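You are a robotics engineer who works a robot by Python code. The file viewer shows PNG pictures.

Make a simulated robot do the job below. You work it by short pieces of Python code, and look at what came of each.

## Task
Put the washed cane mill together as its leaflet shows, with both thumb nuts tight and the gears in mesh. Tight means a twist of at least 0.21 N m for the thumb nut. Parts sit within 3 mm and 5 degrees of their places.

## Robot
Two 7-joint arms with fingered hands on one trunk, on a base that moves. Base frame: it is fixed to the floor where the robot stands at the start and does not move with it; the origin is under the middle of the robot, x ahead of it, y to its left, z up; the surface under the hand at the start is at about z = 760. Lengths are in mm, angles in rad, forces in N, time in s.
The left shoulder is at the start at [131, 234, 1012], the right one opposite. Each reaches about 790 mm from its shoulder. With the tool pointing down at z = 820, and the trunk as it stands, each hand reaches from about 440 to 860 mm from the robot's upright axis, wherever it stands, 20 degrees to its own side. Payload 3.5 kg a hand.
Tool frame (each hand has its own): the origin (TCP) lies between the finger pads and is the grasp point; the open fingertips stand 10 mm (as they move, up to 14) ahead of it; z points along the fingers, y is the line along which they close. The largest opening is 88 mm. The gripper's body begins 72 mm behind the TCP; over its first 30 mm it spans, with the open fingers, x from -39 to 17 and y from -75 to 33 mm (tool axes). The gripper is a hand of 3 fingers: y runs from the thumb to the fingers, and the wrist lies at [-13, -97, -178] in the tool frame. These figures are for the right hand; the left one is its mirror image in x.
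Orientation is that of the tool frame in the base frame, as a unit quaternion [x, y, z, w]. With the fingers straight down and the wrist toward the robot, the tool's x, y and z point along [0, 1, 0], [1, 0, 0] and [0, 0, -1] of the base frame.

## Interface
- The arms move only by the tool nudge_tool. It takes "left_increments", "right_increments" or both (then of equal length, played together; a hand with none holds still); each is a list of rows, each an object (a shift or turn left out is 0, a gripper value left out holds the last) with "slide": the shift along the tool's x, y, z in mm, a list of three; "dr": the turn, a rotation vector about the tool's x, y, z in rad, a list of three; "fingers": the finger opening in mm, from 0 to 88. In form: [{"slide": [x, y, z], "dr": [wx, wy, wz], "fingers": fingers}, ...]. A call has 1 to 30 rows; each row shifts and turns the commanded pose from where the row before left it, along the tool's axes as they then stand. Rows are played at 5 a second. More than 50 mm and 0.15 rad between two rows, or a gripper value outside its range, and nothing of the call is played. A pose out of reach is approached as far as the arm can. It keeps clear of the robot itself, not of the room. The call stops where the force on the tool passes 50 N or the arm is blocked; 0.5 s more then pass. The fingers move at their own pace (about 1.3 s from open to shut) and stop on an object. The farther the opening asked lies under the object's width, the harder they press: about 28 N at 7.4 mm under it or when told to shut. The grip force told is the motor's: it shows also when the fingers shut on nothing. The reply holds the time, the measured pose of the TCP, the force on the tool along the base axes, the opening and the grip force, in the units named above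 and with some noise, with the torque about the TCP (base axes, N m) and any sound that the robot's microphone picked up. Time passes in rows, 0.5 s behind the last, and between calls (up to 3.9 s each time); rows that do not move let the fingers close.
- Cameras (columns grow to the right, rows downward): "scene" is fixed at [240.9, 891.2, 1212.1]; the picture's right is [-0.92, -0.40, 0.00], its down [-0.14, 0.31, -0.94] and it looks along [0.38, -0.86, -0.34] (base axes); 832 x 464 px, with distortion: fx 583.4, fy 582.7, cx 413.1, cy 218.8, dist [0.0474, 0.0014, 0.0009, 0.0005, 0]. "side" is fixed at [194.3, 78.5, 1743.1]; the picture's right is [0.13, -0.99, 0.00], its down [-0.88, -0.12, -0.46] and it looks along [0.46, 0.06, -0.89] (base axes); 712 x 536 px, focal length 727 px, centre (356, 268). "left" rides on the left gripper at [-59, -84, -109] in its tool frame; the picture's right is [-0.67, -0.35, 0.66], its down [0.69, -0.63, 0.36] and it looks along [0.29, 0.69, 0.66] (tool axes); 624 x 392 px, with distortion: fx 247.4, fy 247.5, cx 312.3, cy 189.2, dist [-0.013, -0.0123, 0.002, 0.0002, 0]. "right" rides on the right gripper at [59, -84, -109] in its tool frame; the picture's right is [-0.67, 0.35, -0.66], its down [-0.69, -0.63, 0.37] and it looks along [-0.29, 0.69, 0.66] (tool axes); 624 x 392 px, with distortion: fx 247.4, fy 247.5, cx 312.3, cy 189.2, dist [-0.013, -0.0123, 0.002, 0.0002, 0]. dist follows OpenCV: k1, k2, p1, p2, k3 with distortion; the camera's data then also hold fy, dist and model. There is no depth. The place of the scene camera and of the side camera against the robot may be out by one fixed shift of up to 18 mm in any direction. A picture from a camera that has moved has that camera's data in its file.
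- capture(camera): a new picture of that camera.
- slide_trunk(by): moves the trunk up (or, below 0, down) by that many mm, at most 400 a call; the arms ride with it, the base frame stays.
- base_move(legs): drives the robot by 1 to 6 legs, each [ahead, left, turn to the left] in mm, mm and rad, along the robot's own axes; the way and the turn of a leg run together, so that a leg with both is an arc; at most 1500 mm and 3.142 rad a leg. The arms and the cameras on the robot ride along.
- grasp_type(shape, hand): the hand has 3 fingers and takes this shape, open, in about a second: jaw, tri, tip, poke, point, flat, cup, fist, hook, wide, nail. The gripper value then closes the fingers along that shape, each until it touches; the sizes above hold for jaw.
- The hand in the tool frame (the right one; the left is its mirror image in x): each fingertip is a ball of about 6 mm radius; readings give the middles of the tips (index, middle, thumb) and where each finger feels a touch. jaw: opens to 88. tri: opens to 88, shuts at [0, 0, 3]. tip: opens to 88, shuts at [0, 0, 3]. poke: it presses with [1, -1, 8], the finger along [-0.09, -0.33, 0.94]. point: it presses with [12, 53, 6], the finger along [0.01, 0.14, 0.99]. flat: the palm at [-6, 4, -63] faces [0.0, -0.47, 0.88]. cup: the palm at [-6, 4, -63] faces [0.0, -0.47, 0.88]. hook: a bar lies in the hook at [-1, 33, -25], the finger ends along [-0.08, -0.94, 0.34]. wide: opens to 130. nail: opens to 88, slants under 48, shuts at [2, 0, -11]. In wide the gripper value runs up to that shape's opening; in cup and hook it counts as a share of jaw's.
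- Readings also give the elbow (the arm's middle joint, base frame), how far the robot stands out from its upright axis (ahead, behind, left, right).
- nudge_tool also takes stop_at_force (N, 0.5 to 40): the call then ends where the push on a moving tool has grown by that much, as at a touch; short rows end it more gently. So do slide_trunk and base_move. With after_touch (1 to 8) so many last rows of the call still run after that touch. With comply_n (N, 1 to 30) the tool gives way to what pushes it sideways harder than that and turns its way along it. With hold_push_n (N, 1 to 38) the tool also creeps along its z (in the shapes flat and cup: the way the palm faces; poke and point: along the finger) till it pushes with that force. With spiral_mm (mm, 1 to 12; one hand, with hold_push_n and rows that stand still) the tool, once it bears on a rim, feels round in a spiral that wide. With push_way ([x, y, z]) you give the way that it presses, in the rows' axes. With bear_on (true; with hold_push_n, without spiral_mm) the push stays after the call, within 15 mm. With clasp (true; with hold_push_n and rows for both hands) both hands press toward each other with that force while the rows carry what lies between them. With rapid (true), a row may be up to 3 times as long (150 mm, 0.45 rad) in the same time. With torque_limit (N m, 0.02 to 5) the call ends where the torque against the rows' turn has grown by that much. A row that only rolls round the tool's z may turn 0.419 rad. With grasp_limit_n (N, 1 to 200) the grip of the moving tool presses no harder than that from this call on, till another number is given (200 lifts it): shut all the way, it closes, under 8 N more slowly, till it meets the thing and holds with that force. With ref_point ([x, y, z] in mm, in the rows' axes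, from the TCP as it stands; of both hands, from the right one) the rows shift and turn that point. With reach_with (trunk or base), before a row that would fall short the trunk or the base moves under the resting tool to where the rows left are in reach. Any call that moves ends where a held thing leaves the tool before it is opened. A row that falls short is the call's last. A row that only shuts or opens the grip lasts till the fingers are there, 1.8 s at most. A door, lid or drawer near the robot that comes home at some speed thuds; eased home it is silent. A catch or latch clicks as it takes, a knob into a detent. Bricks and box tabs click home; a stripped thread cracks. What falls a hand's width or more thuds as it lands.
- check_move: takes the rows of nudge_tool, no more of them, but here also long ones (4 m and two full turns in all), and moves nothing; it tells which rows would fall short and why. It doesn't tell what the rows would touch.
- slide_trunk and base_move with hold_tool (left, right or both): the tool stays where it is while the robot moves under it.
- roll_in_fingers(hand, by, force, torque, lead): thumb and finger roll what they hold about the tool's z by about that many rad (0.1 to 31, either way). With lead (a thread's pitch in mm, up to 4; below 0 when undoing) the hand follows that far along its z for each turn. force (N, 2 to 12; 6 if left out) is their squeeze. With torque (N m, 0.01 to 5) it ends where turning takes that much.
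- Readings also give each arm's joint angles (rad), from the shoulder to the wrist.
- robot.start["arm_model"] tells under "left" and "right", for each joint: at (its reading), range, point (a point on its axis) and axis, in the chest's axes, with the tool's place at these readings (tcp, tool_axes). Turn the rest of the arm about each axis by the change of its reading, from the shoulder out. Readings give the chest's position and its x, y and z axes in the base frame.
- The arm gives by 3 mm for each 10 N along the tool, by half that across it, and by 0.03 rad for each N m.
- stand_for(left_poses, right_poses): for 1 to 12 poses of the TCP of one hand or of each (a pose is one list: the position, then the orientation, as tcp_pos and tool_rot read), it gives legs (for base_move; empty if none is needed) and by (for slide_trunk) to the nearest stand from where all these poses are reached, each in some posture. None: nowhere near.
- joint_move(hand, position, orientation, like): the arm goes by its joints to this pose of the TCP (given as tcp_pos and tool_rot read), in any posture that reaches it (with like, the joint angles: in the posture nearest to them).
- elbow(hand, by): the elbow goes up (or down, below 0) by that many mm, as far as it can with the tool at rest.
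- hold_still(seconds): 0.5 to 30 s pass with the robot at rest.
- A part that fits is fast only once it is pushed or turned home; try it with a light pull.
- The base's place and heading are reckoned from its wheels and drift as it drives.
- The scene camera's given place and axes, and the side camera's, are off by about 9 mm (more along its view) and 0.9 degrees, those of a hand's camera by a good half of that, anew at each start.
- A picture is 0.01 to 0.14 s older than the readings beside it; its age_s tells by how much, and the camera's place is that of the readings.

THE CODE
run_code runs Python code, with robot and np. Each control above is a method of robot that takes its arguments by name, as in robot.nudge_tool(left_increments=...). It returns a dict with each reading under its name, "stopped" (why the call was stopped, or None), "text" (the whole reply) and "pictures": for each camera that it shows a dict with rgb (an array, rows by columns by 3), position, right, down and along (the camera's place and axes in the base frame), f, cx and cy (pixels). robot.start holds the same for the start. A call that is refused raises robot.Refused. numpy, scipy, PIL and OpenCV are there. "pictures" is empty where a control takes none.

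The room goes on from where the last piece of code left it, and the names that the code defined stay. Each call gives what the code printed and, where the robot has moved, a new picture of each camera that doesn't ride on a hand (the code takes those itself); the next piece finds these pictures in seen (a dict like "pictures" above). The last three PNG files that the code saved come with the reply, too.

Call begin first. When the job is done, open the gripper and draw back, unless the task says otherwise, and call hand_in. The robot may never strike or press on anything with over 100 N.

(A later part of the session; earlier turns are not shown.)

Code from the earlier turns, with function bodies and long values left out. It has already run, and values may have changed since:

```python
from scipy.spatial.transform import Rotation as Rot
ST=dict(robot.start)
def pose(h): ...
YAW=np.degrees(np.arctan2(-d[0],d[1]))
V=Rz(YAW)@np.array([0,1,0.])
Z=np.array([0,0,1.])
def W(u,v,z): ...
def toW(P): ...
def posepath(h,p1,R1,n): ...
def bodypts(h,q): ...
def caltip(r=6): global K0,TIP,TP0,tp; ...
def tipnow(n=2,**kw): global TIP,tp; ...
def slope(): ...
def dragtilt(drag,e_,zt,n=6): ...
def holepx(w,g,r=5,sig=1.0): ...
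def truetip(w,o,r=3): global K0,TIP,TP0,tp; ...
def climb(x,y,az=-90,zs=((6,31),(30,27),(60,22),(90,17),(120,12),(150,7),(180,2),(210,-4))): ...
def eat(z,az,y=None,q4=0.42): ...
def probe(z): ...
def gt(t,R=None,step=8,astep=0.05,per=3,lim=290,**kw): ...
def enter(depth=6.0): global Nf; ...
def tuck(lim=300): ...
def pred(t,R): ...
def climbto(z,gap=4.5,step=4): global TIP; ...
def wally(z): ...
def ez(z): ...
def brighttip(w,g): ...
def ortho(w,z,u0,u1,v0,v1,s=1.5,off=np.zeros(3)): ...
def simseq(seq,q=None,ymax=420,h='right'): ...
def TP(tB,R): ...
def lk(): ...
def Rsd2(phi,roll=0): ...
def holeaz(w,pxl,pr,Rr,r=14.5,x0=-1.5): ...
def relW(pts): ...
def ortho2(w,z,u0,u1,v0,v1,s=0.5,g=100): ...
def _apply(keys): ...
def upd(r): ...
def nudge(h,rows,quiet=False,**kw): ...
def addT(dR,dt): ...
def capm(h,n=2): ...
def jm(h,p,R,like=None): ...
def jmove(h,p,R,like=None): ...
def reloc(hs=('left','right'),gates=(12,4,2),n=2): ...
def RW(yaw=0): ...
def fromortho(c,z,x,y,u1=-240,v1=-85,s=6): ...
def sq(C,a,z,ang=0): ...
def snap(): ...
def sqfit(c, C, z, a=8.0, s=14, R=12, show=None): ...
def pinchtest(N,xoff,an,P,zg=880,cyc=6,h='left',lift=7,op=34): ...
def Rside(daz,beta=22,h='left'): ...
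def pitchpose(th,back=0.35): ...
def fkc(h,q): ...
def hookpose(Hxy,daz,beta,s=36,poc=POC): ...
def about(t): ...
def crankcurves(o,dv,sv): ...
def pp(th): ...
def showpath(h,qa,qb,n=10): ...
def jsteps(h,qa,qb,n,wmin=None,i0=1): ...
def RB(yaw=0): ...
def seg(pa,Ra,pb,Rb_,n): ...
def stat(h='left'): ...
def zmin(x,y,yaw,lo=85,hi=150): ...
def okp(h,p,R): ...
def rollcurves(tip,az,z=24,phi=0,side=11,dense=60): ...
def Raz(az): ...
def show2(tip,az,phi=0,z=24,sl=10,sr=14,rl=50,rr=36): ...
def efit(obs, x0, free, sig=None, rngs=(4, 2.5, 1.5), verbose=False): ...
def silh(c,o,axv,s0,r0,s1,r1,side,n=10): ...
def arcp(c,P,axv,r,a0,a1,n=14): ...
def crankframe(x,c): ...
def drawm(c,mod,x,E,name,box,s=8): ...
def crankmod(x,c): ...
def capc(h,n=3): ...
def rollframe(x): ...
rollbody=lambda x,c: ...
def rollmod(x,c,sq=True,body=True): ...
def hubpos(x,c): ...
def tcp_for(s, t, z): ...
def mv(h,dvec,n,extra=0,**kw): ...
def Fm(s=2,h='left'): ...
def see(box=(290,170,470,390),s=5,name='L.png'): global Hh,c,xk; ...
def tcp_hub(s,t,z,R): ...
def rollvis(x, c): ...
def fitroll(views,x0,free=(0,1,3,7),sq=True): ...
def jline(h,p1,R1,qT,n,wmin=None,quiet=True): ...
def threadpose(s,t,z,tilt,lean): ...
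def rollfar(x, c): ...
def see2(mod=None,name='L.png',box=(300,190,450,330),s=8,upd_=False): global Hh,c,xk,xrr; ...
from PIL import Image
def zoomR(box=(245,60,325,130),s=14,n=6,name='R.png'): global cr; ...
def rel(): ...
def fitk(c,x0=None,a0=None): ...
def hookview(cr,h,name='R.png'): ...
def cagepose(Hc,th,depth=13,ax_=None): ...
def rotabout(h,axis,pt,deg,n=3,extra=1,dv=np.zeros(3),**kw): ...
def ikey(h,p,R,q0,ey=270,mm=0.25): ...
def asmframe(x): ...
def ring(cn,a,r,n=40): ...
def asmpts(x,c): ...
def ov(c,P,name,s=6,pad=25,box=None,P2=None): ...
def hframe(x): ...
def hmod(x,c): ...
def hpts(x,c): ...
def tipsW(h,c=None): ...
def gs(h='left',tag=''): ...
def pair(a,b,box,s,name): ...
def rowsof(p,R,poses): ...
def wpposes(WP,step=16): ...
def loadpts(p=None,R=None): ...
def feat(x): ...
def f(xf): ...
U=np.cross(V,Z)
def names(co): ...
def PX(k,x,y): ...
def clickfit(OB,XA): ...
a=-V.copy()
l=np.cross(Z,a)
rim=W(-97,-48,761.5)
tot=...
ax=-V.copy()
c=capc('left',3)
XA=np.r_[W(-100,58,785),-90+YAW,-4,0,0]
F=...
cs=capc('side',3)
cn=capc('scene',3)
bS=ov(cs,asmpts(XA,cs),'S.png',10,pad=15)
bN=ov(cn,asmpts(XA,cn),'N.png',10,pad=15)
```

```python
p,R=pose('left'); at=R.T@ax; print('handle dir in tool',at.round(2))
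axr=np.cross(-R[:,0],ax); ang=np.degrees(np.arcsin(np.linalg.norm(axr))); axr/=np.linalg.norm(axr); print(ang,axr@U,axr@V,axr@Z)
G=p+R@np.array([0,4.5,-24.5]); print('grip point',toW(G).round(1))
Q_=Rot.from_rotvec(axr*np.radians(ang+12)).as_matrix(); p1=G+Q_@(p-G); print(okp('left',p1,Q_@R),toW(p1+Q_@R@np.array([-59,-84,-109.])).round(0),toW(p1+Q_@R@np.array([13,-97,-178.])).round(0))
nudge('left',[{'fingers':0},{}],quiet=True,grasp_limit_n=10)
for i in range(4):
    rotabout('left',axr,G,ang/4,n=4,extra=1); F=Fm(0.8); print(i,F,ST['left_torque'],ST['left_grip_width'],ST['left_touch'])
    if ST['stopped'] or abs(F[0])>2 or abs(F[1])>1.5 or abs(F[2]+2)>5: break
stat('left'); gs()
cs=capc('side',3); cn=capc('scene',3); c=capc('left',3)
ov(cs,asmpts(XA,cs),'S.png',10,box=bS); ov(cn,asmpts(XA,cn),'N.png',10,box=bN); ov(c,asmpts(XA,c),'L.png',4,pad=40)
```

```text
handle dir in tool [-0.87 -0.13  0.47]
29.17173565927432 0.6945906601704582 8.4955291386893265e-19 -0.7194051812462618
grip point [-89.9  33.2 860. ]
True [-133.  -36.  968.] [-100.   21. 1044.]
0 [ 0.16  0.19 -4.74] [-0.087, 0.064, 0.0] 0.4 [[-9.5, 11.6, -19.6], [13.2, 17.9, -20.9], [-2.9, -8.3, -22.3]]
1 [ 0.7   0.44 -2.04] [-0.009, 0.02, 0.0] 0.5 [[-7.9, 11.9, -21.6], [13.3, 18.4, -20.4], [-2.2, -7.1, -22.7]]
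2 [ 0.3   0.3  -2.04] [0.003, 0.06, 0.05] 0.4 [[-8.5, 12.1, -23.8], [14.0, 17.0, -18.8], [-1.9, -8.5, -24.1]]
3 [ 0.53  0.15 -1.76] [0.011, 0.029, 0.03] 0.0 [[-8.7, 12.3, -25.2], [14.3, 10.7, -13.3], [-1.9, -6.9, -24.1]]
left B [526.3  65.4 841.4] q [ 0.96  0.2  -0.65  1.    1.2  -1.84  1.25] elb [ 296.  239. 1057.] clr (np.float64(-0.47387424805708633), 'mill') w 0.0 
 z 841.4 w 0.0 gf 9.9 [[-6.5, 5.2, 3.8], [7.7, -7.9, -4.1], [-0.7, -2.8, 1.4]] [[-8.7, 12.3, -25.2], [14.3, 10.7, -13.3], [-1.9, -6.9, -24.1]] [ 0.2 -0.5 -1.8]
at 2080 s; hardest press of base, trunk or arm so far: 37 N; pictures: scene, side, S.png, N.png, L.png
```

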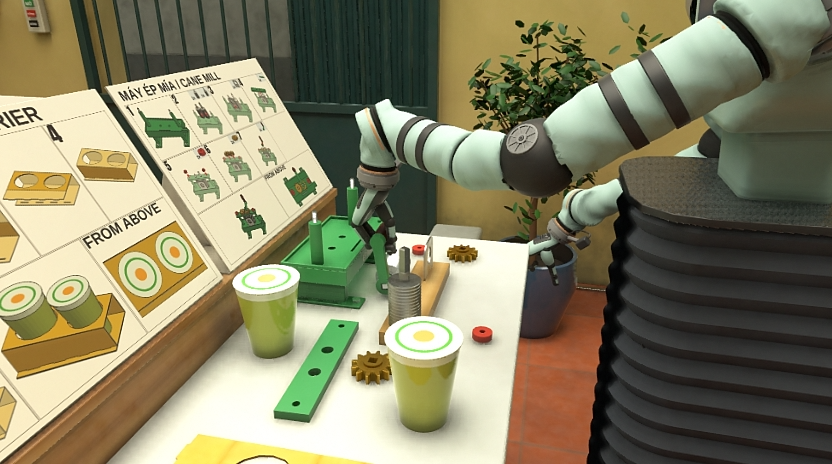

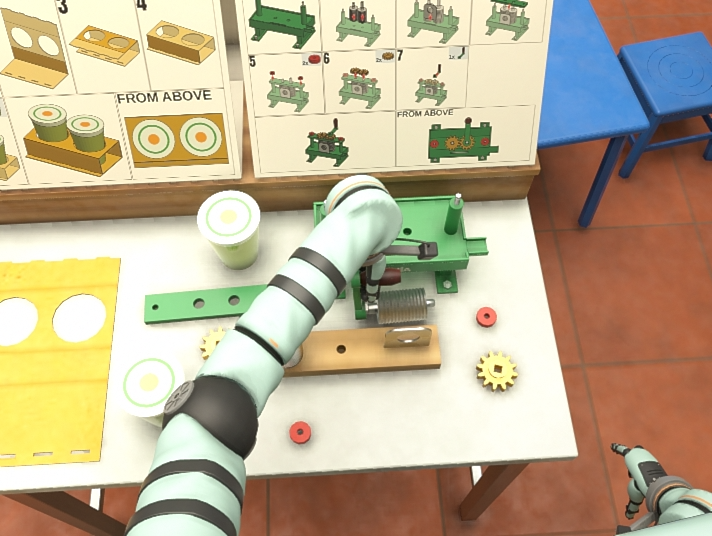

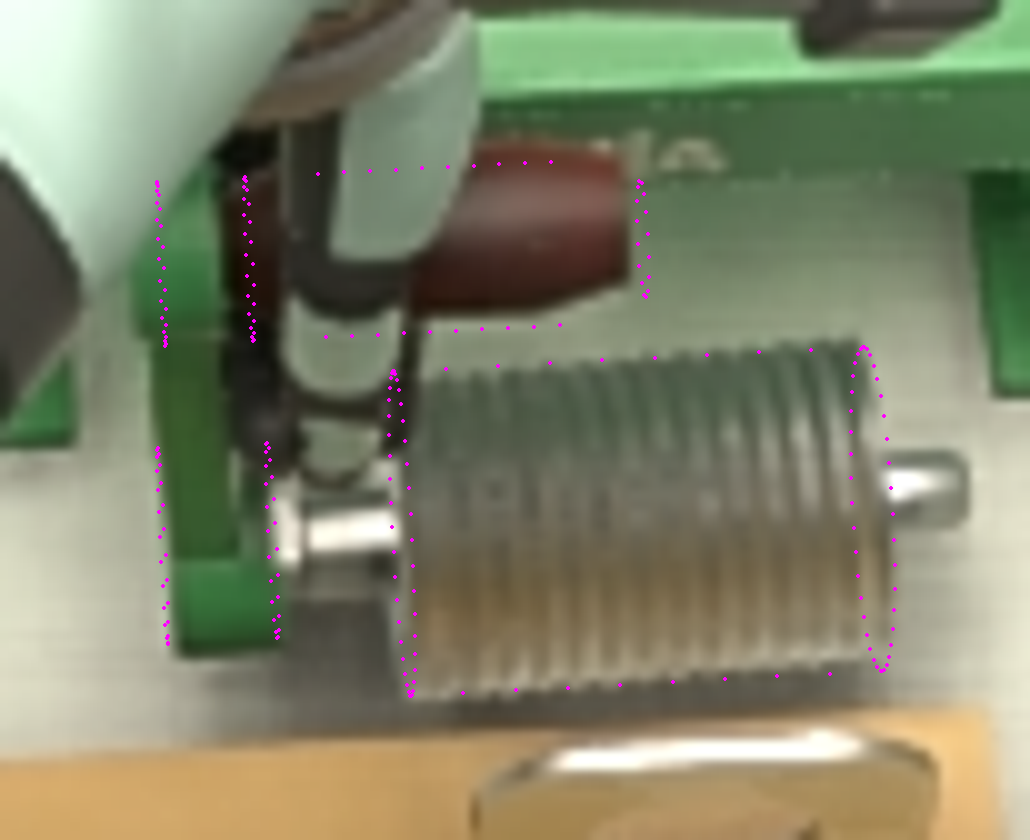

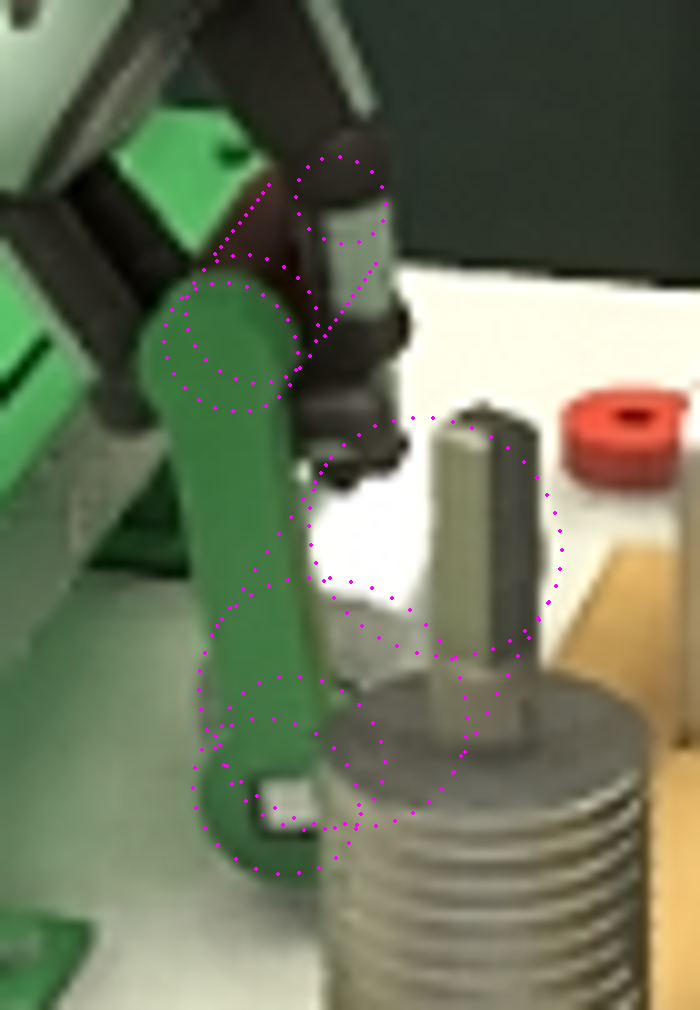

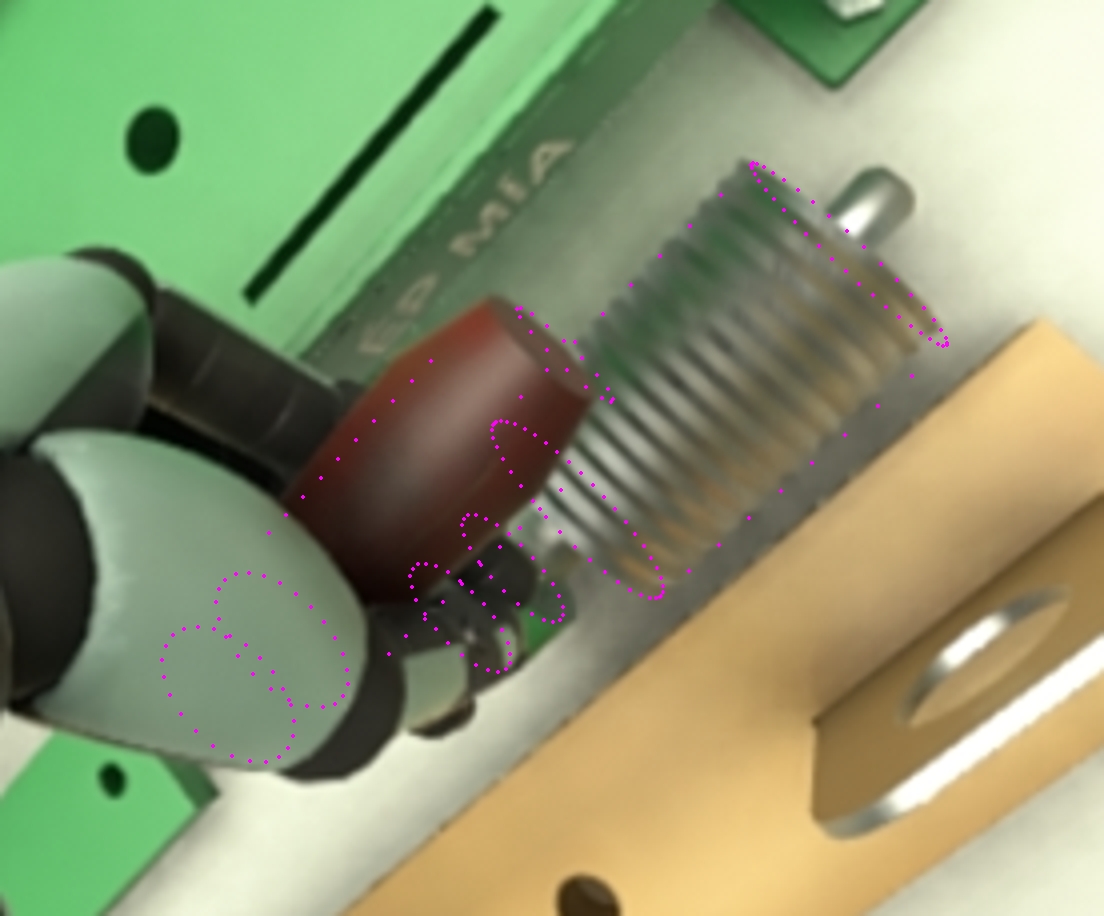

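```python
def strip(L,name,box,s=5,cols=3):
    T=[np.array(Image.fromarray(np.clip(k['rgb'],0,255).astype(np.uint8)).crop(box).resize(((box[2]-box[0])*s,(box[3]-box[1])*s),Image.BICUBIC)) for k in L]
    while len(T)%cols: T.append(T[0]*0)
    Image.fromarray(np.vstack([np.hstack(T[i:i+cols]) for i in range(0,len(T),cols)])).save(name)
L=[]; p00=pose('left')[0].copy()
nudge('left',[{'fingers':0},{}],quiet=True,grasp_limit_n=14)
for d_,ds in ((4,0),(4,0),(3,1.5),(2,2),(1,2),(0,2)):
    p,R=pose('left'); G=p+R@np.array([0,4.5,-24.5])
    rotabout('left',U,G,d_,n=3,extra=1,dv=ds*V+np.clip(0.15*(F[2]+1.9),-.5,.5)*Z); F=Fm(0.8); print(rel(),F,ST['left_grip_width'],ST['left_touch']); L.append(capc('side',2))
    if ST['stopped'] or abs(F[0])>2.6 or abs(F[1])>1.5 or abs(F[2]+2)>5: break
strip(L,'S.png',(340,255,445,330),6)
```

```text
[-0.1  0.8  0.2] [ 0.61  0.61 -4.65] 0.0 [[-10.5, 11.8, -24.9], [10.8, 8.6, -15.3], [-1.2, -8.3, -24.8]]
[-0.8  0.5 -1.6] [ 0.68  0.26 -2.48] 0.0 [[-9.6, 12.0, -29.3], [9.3, 7.8, -14.6], [-0.8, -8.5, -25.3]]
[-4.5  0.8 -0.6] [ 1.92  0.22 -5.51] 0.0 [[-7.8, 12.5, -30.4], [10.3, 9.2, -13.3], [-1.9, -8.5, -25.0]]
[-4.8  0.6 -1.2] [ 1.67  0.19 -4.93] 0.0 [[-8.7, 11.6, -29.7], [9.9, 7.7, -12.8], [-0.6, -8.2, -24.7]]
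[-7.3  0.2 -2.5] [ 2.01  0.39 -2.68] 0.0 [[-8.9, 12.2, -31.2], [9.8, 7.7, -12.1], [-1.2, -9.9, -26.3]]
[-9.9  0.8 -2.8] [ 2.5   0.3  -2.32] 0.0 [[-9.7, 12.0, -31.2], [10.3, 7.2, -11.7], [-0.5, -9.0, -27.2]]
at 2092 s; hardest press of base, trunk or arm so far: 37 N; pictures: scene, side, S.png
```

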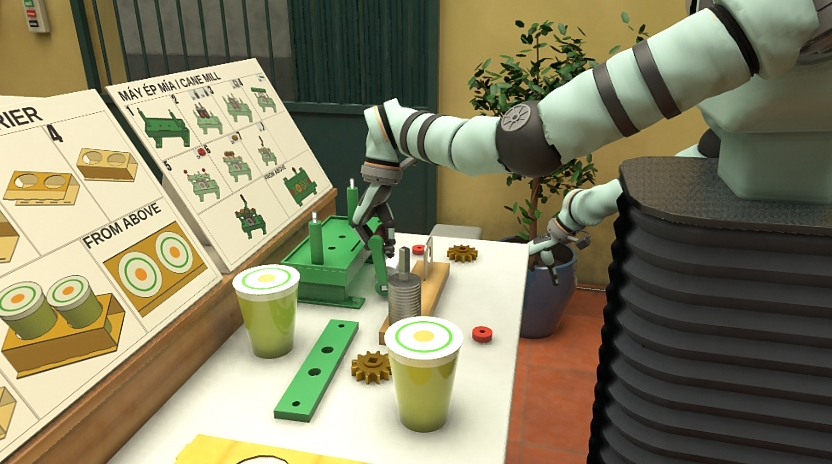

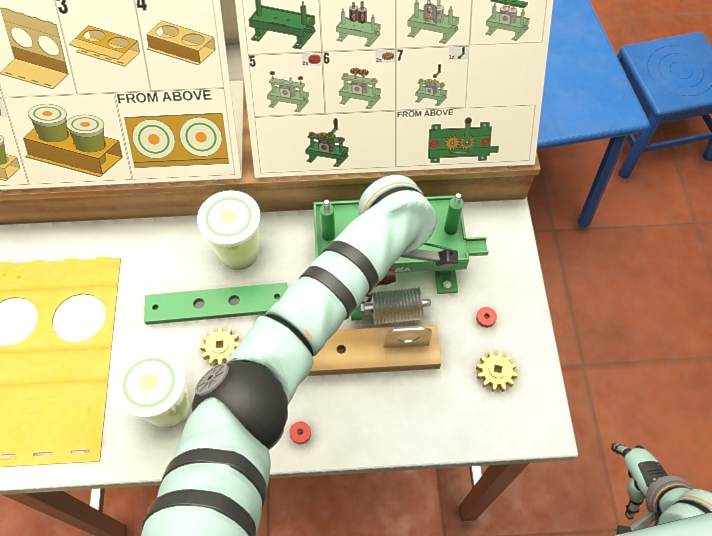

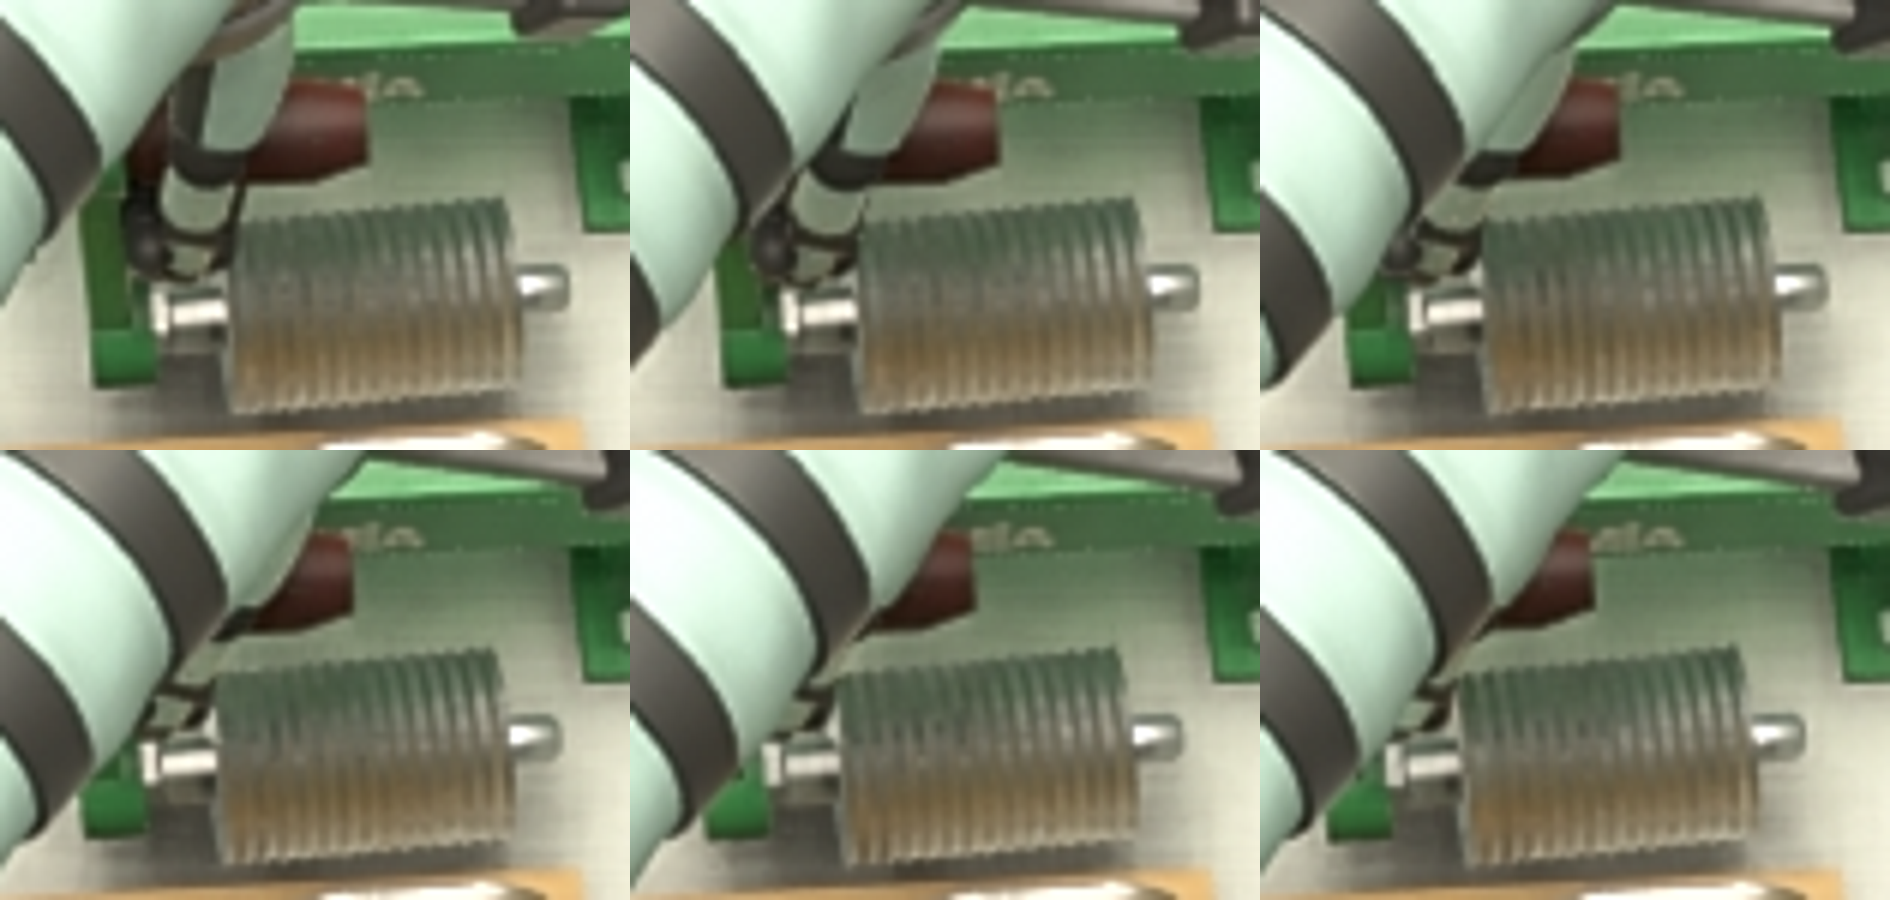

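```python
p,R=pose('left'); G=p+R@np.array([0,4.5,-26])
rotabout('left',U,G,-12,n=6,extra=1,dv=-3*V,grasp_limit_n=4); F=Fm(1); print(F); gs()
L=[capc('scene',1)]
nudge('left',[{'fingers':14},{},{}],quiet=True); print(Fm(0.6),ST['left_touch']); L.append(capc('scene',1))
nudge('left',[{'fingers':30},{},{}],quiet=True); print(Fm(0.6),ST['left_touch'],ST['left_fingertips']); L.append(capc('scene',1))
strip(L,'N.png',(345,195,425,310),7)
c=capc('left',3); XA[:3]+=6*V; ov(c,asmpts(XA,c),'L.png',4,pad=40)
```

```text
[-0.67 -0.29 -3.94]
 z 837.7 w 0.0 gf 4.0 [[-6.7, 4.5, 4.1], [7.7, -4.3, 0.1], [-0.7, -3.0, 1.5]] [[-9.4, 13.0, -29.9], None, [-1.8, -9.3, -26.7]] [-0.4  0.6 -3.9] 
[0.41 0.23 0.1 ] None
[-0.72 -2.09  2.42] [None, [7.4, 46.5, -22.9], None] [[-7.0, 20.4, 3.3], [6.8, 21.2, 3.0], [0.3, -22.3, 2.0]]
at 2099 s; hardest press of base, trunk or arm so far: 37 N; pictures: scene, side, N.png, L.png
```

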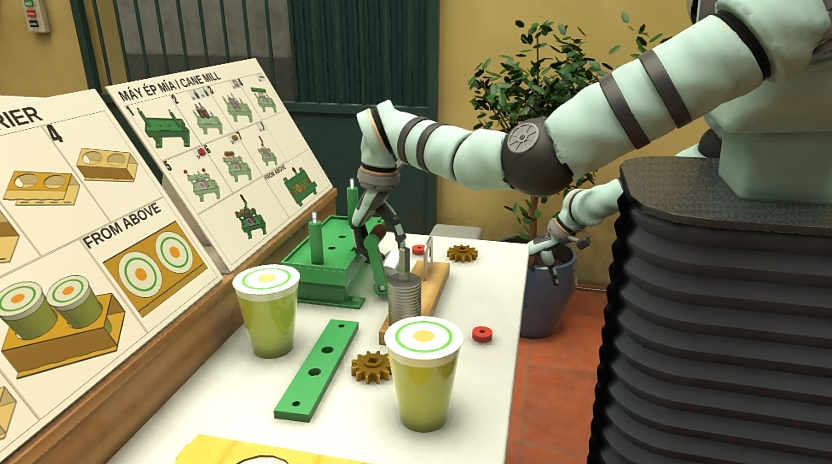

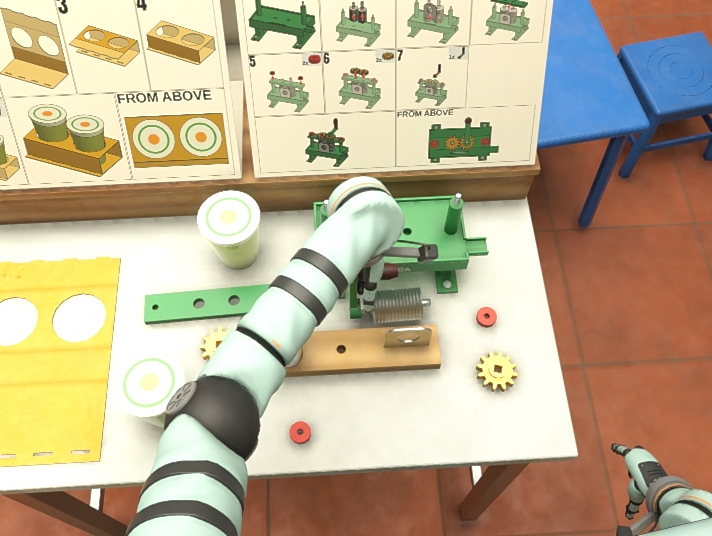

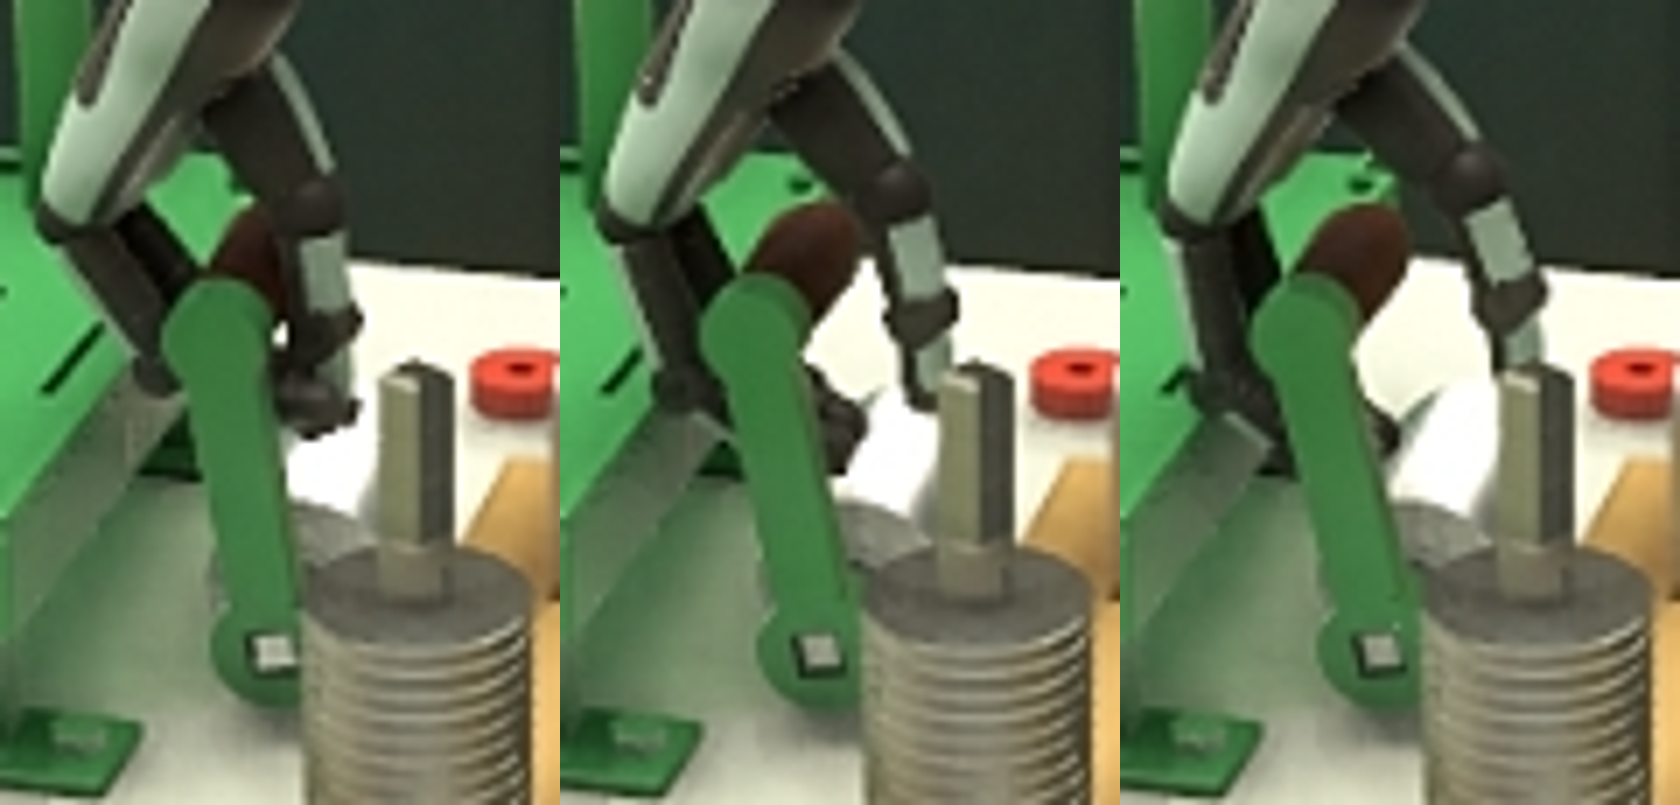

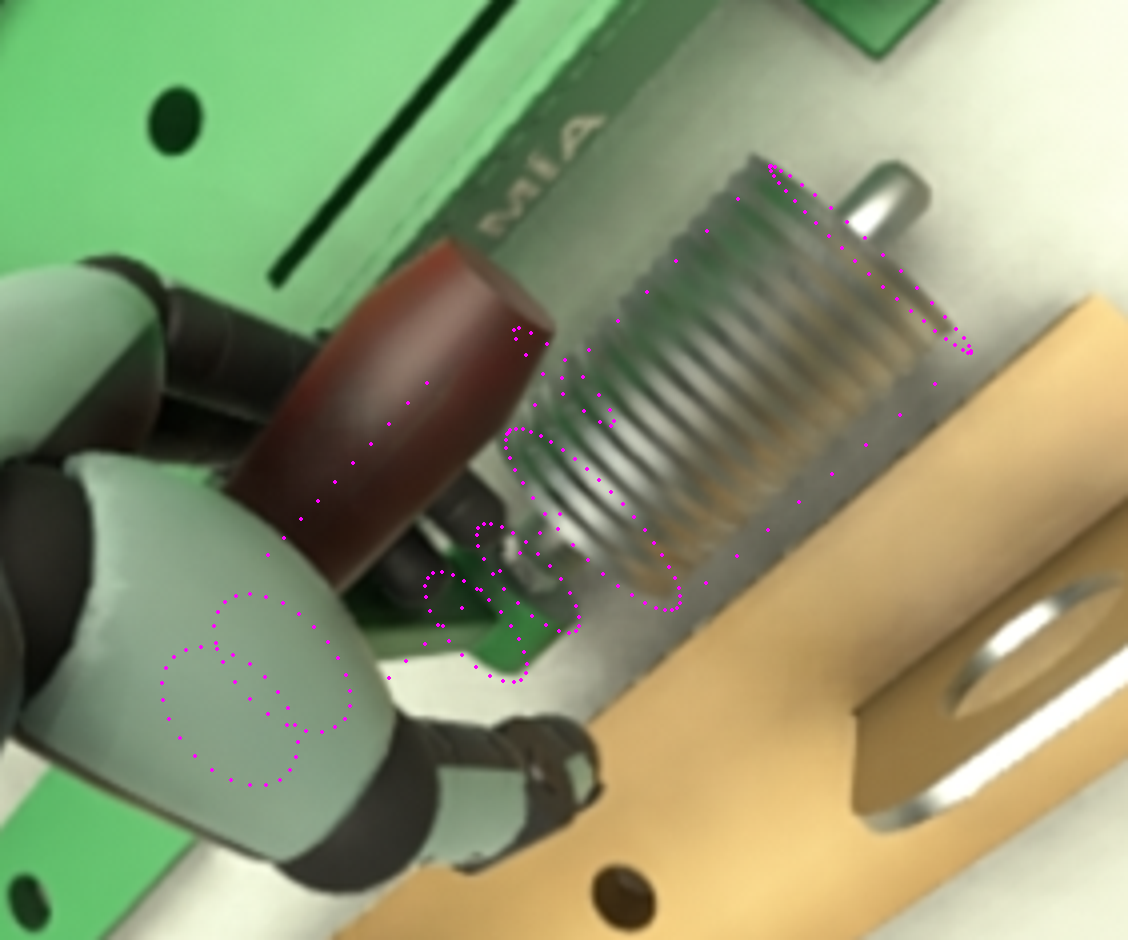

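```python
L=[]
for row in ([{'slide':[0,0,-6]},{'slide':[0,0,-6]},{}],[{'slide':[0,2,-2],'fingers':42},{},{}],[{'slide':[0,3,-4],'fingers':52},{},{}],[{'slide':[0,1,-10]},{'slide':[0,0,-10]},{}]):
    nudge('left',row,quiet=True); F=Fm(0.5); print(F,ST['left_touch']); L.append(capc('scene',1))
    if ST['stopped'] or np.abs(F).max()>2.5: break
else:
    nudge('left',[{'slide':[0,0,-12]}]*2+[{}],quiet=True); mv('left',40*Z,3,1); stat('left')
strip(L,'N.png',(345,175,425,310),5,4)
c=capc('left',3); XA=np.r_[W(-98,64,785),-90+YAW,-12,0,0]; ov(c,asmpts(XA,c),'L.png',6,pad=30)
```

```text
[0.39 0.42 0.05] None
[ 0.16 -5.3   3.18] [None, [7.1, 45.9, -13.4], None]
at 2102 s; hardest press of base, trunk or arm so far: 37 N; pictures: scene, side, N.png, L.png
```

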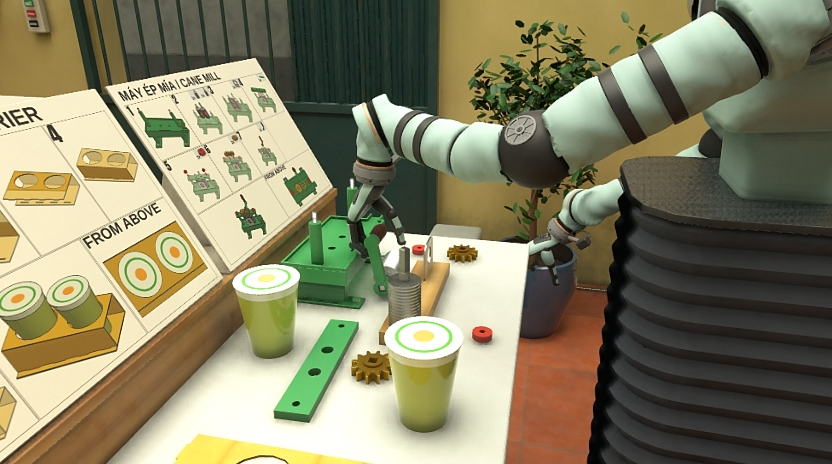

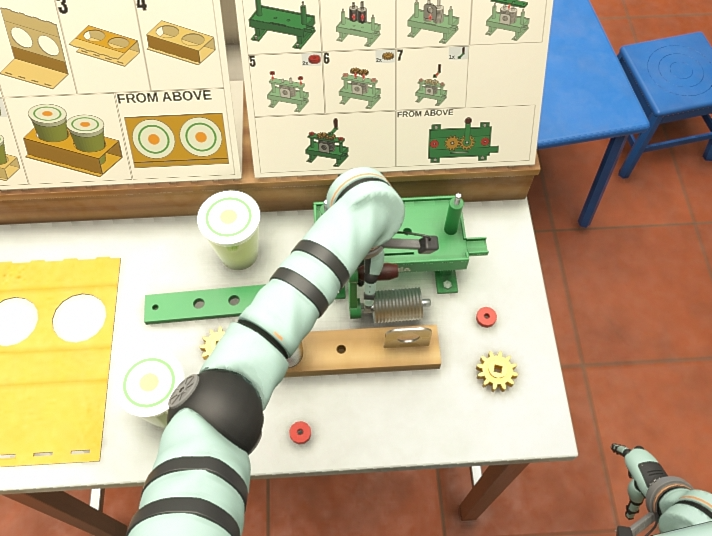

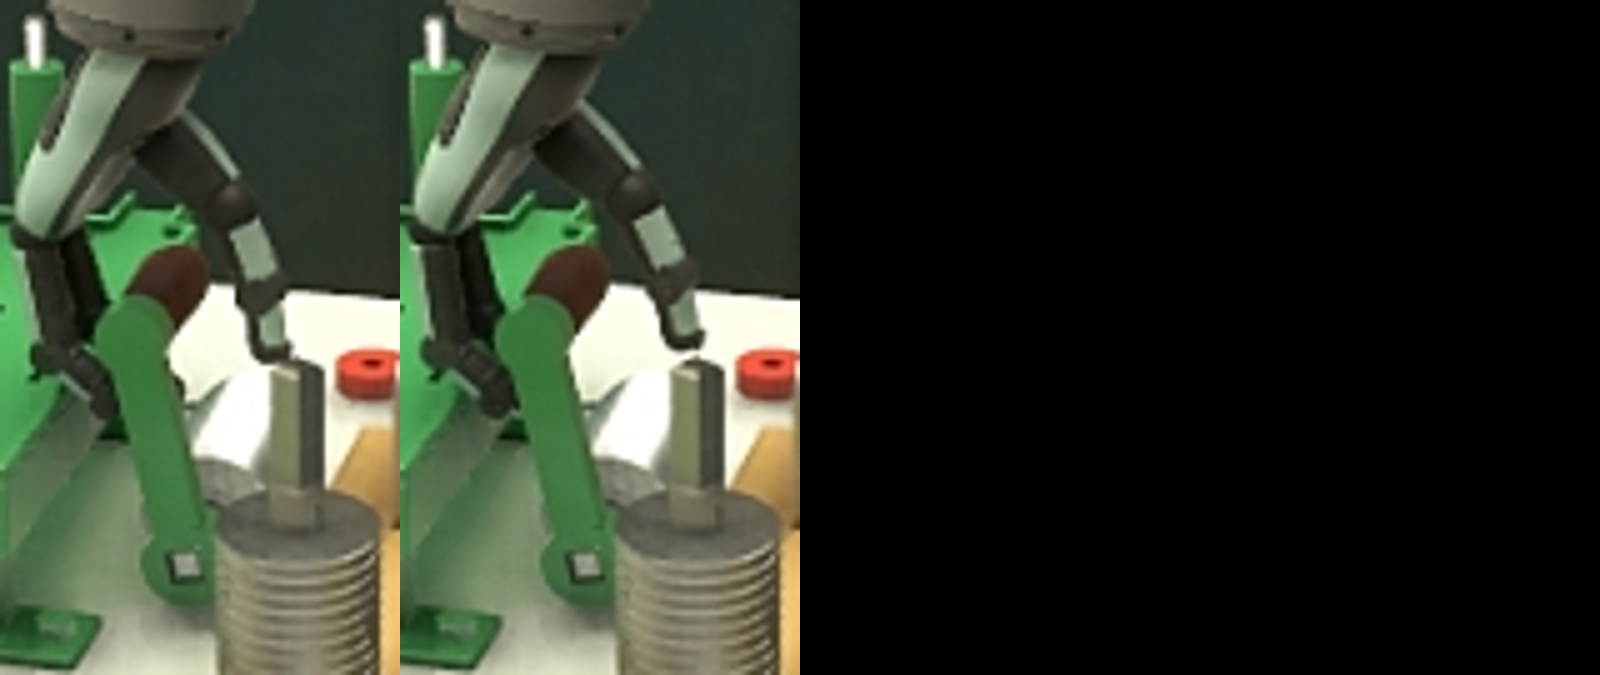

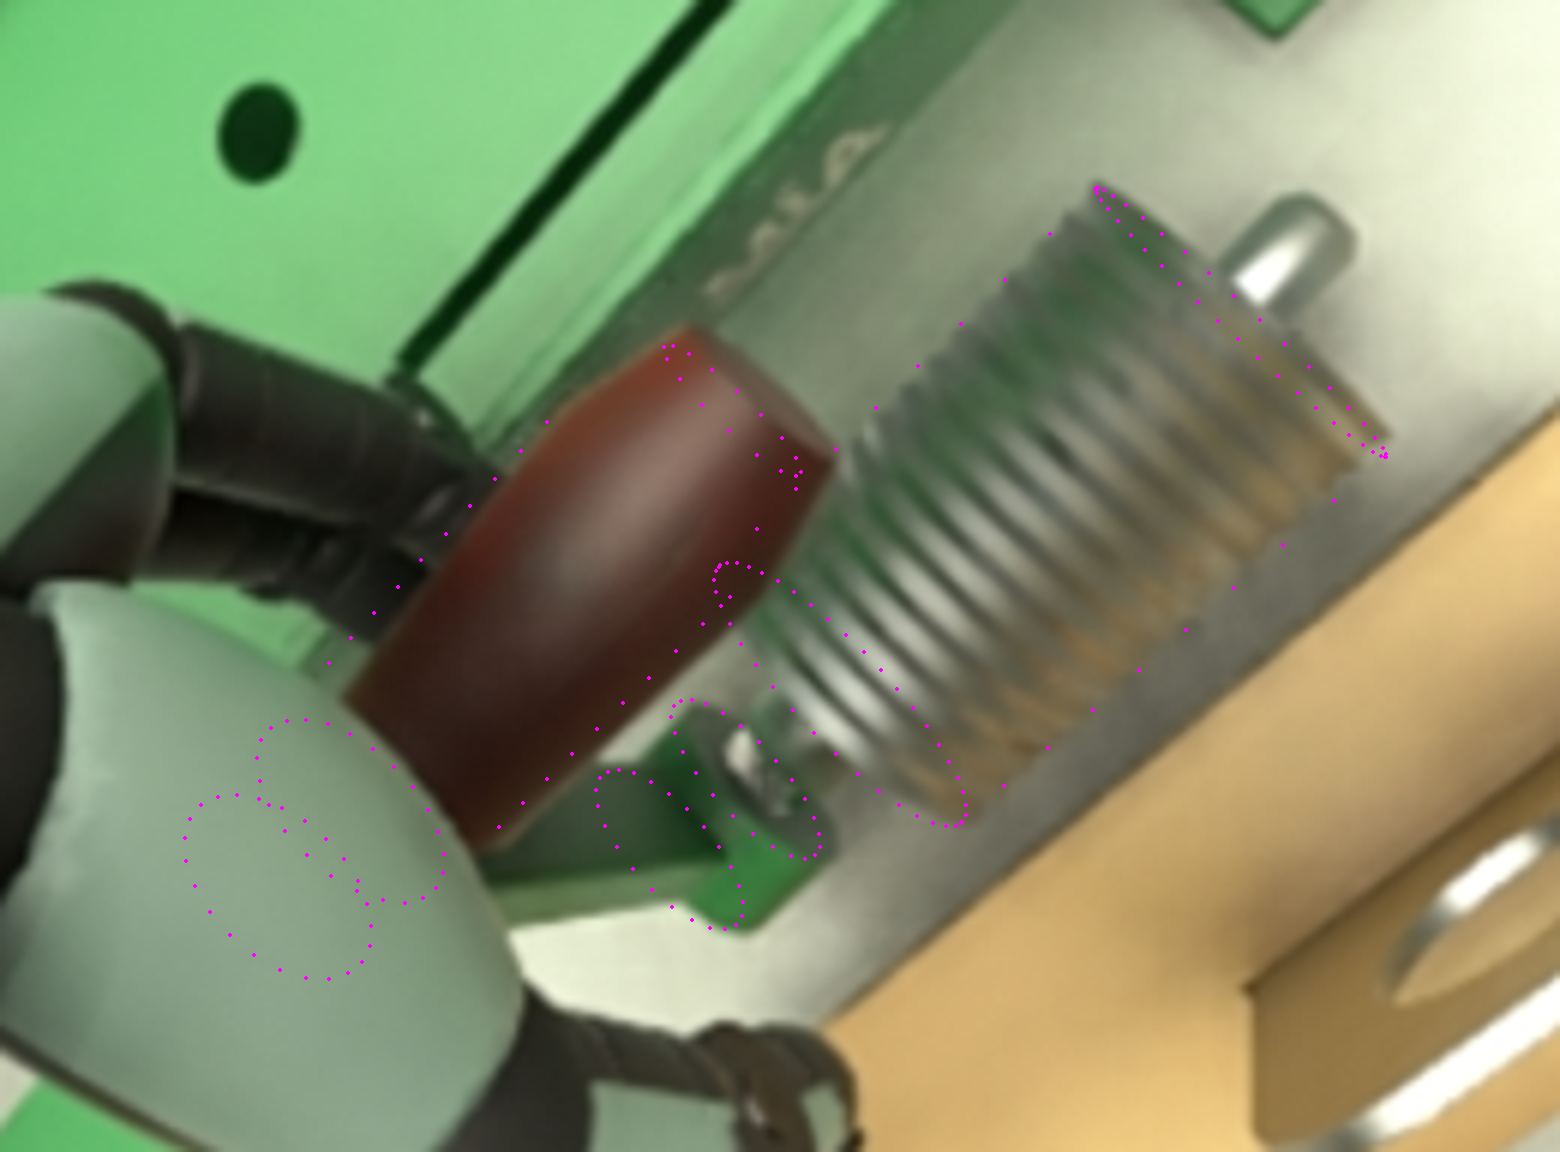

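```python
L=[]
for row in ([{'slide':[0,0,-5]},{'slide':[0,0,-5]},{}],[{'slide':[0,2,-4],'fingers':47},{},{}],[{'slide':[0,1,-8]},{'slide':[0,0,-10]},{}]):
    nudge('left',row,quiet=True); F=Fm(0.5); print(F,ST['left_touch']); L.append(capc('scene',1))
    if ST['stopped'] or np.abs(F).max()>3.5: break
else:
    nudge('left',[{'slide':[0,0,-12]}]*2+[{}],quiet=True); mv('left',40*Z,3,1); stat('left'); L.append(capc('scene',1))
strip(L,'N.png',(345,175,425,310),5,4)
c=capc('left',3); ov(c,asmpts(XA,c),'L.png',6,pad=30)
```

```text
[0.58 0.47 2.27] [None, [6.8, 44.1, -2.7], None]
[0.3  0.07 0.08] None
[-0.25 -0.11 -0.05] None
left B [566.8  68.9 933. ] q [ 1.16  0.19 -0.55  0.9   1.32 -2.05  1.29] elb [ 325.  221. 1113.] clr (np.float64(31.777290251953872), 'postL') w 46.2
at 2109 s; hardest press of base, trunk or arm so far: 37 N; pictures: scene, side, N.png, L.png
```

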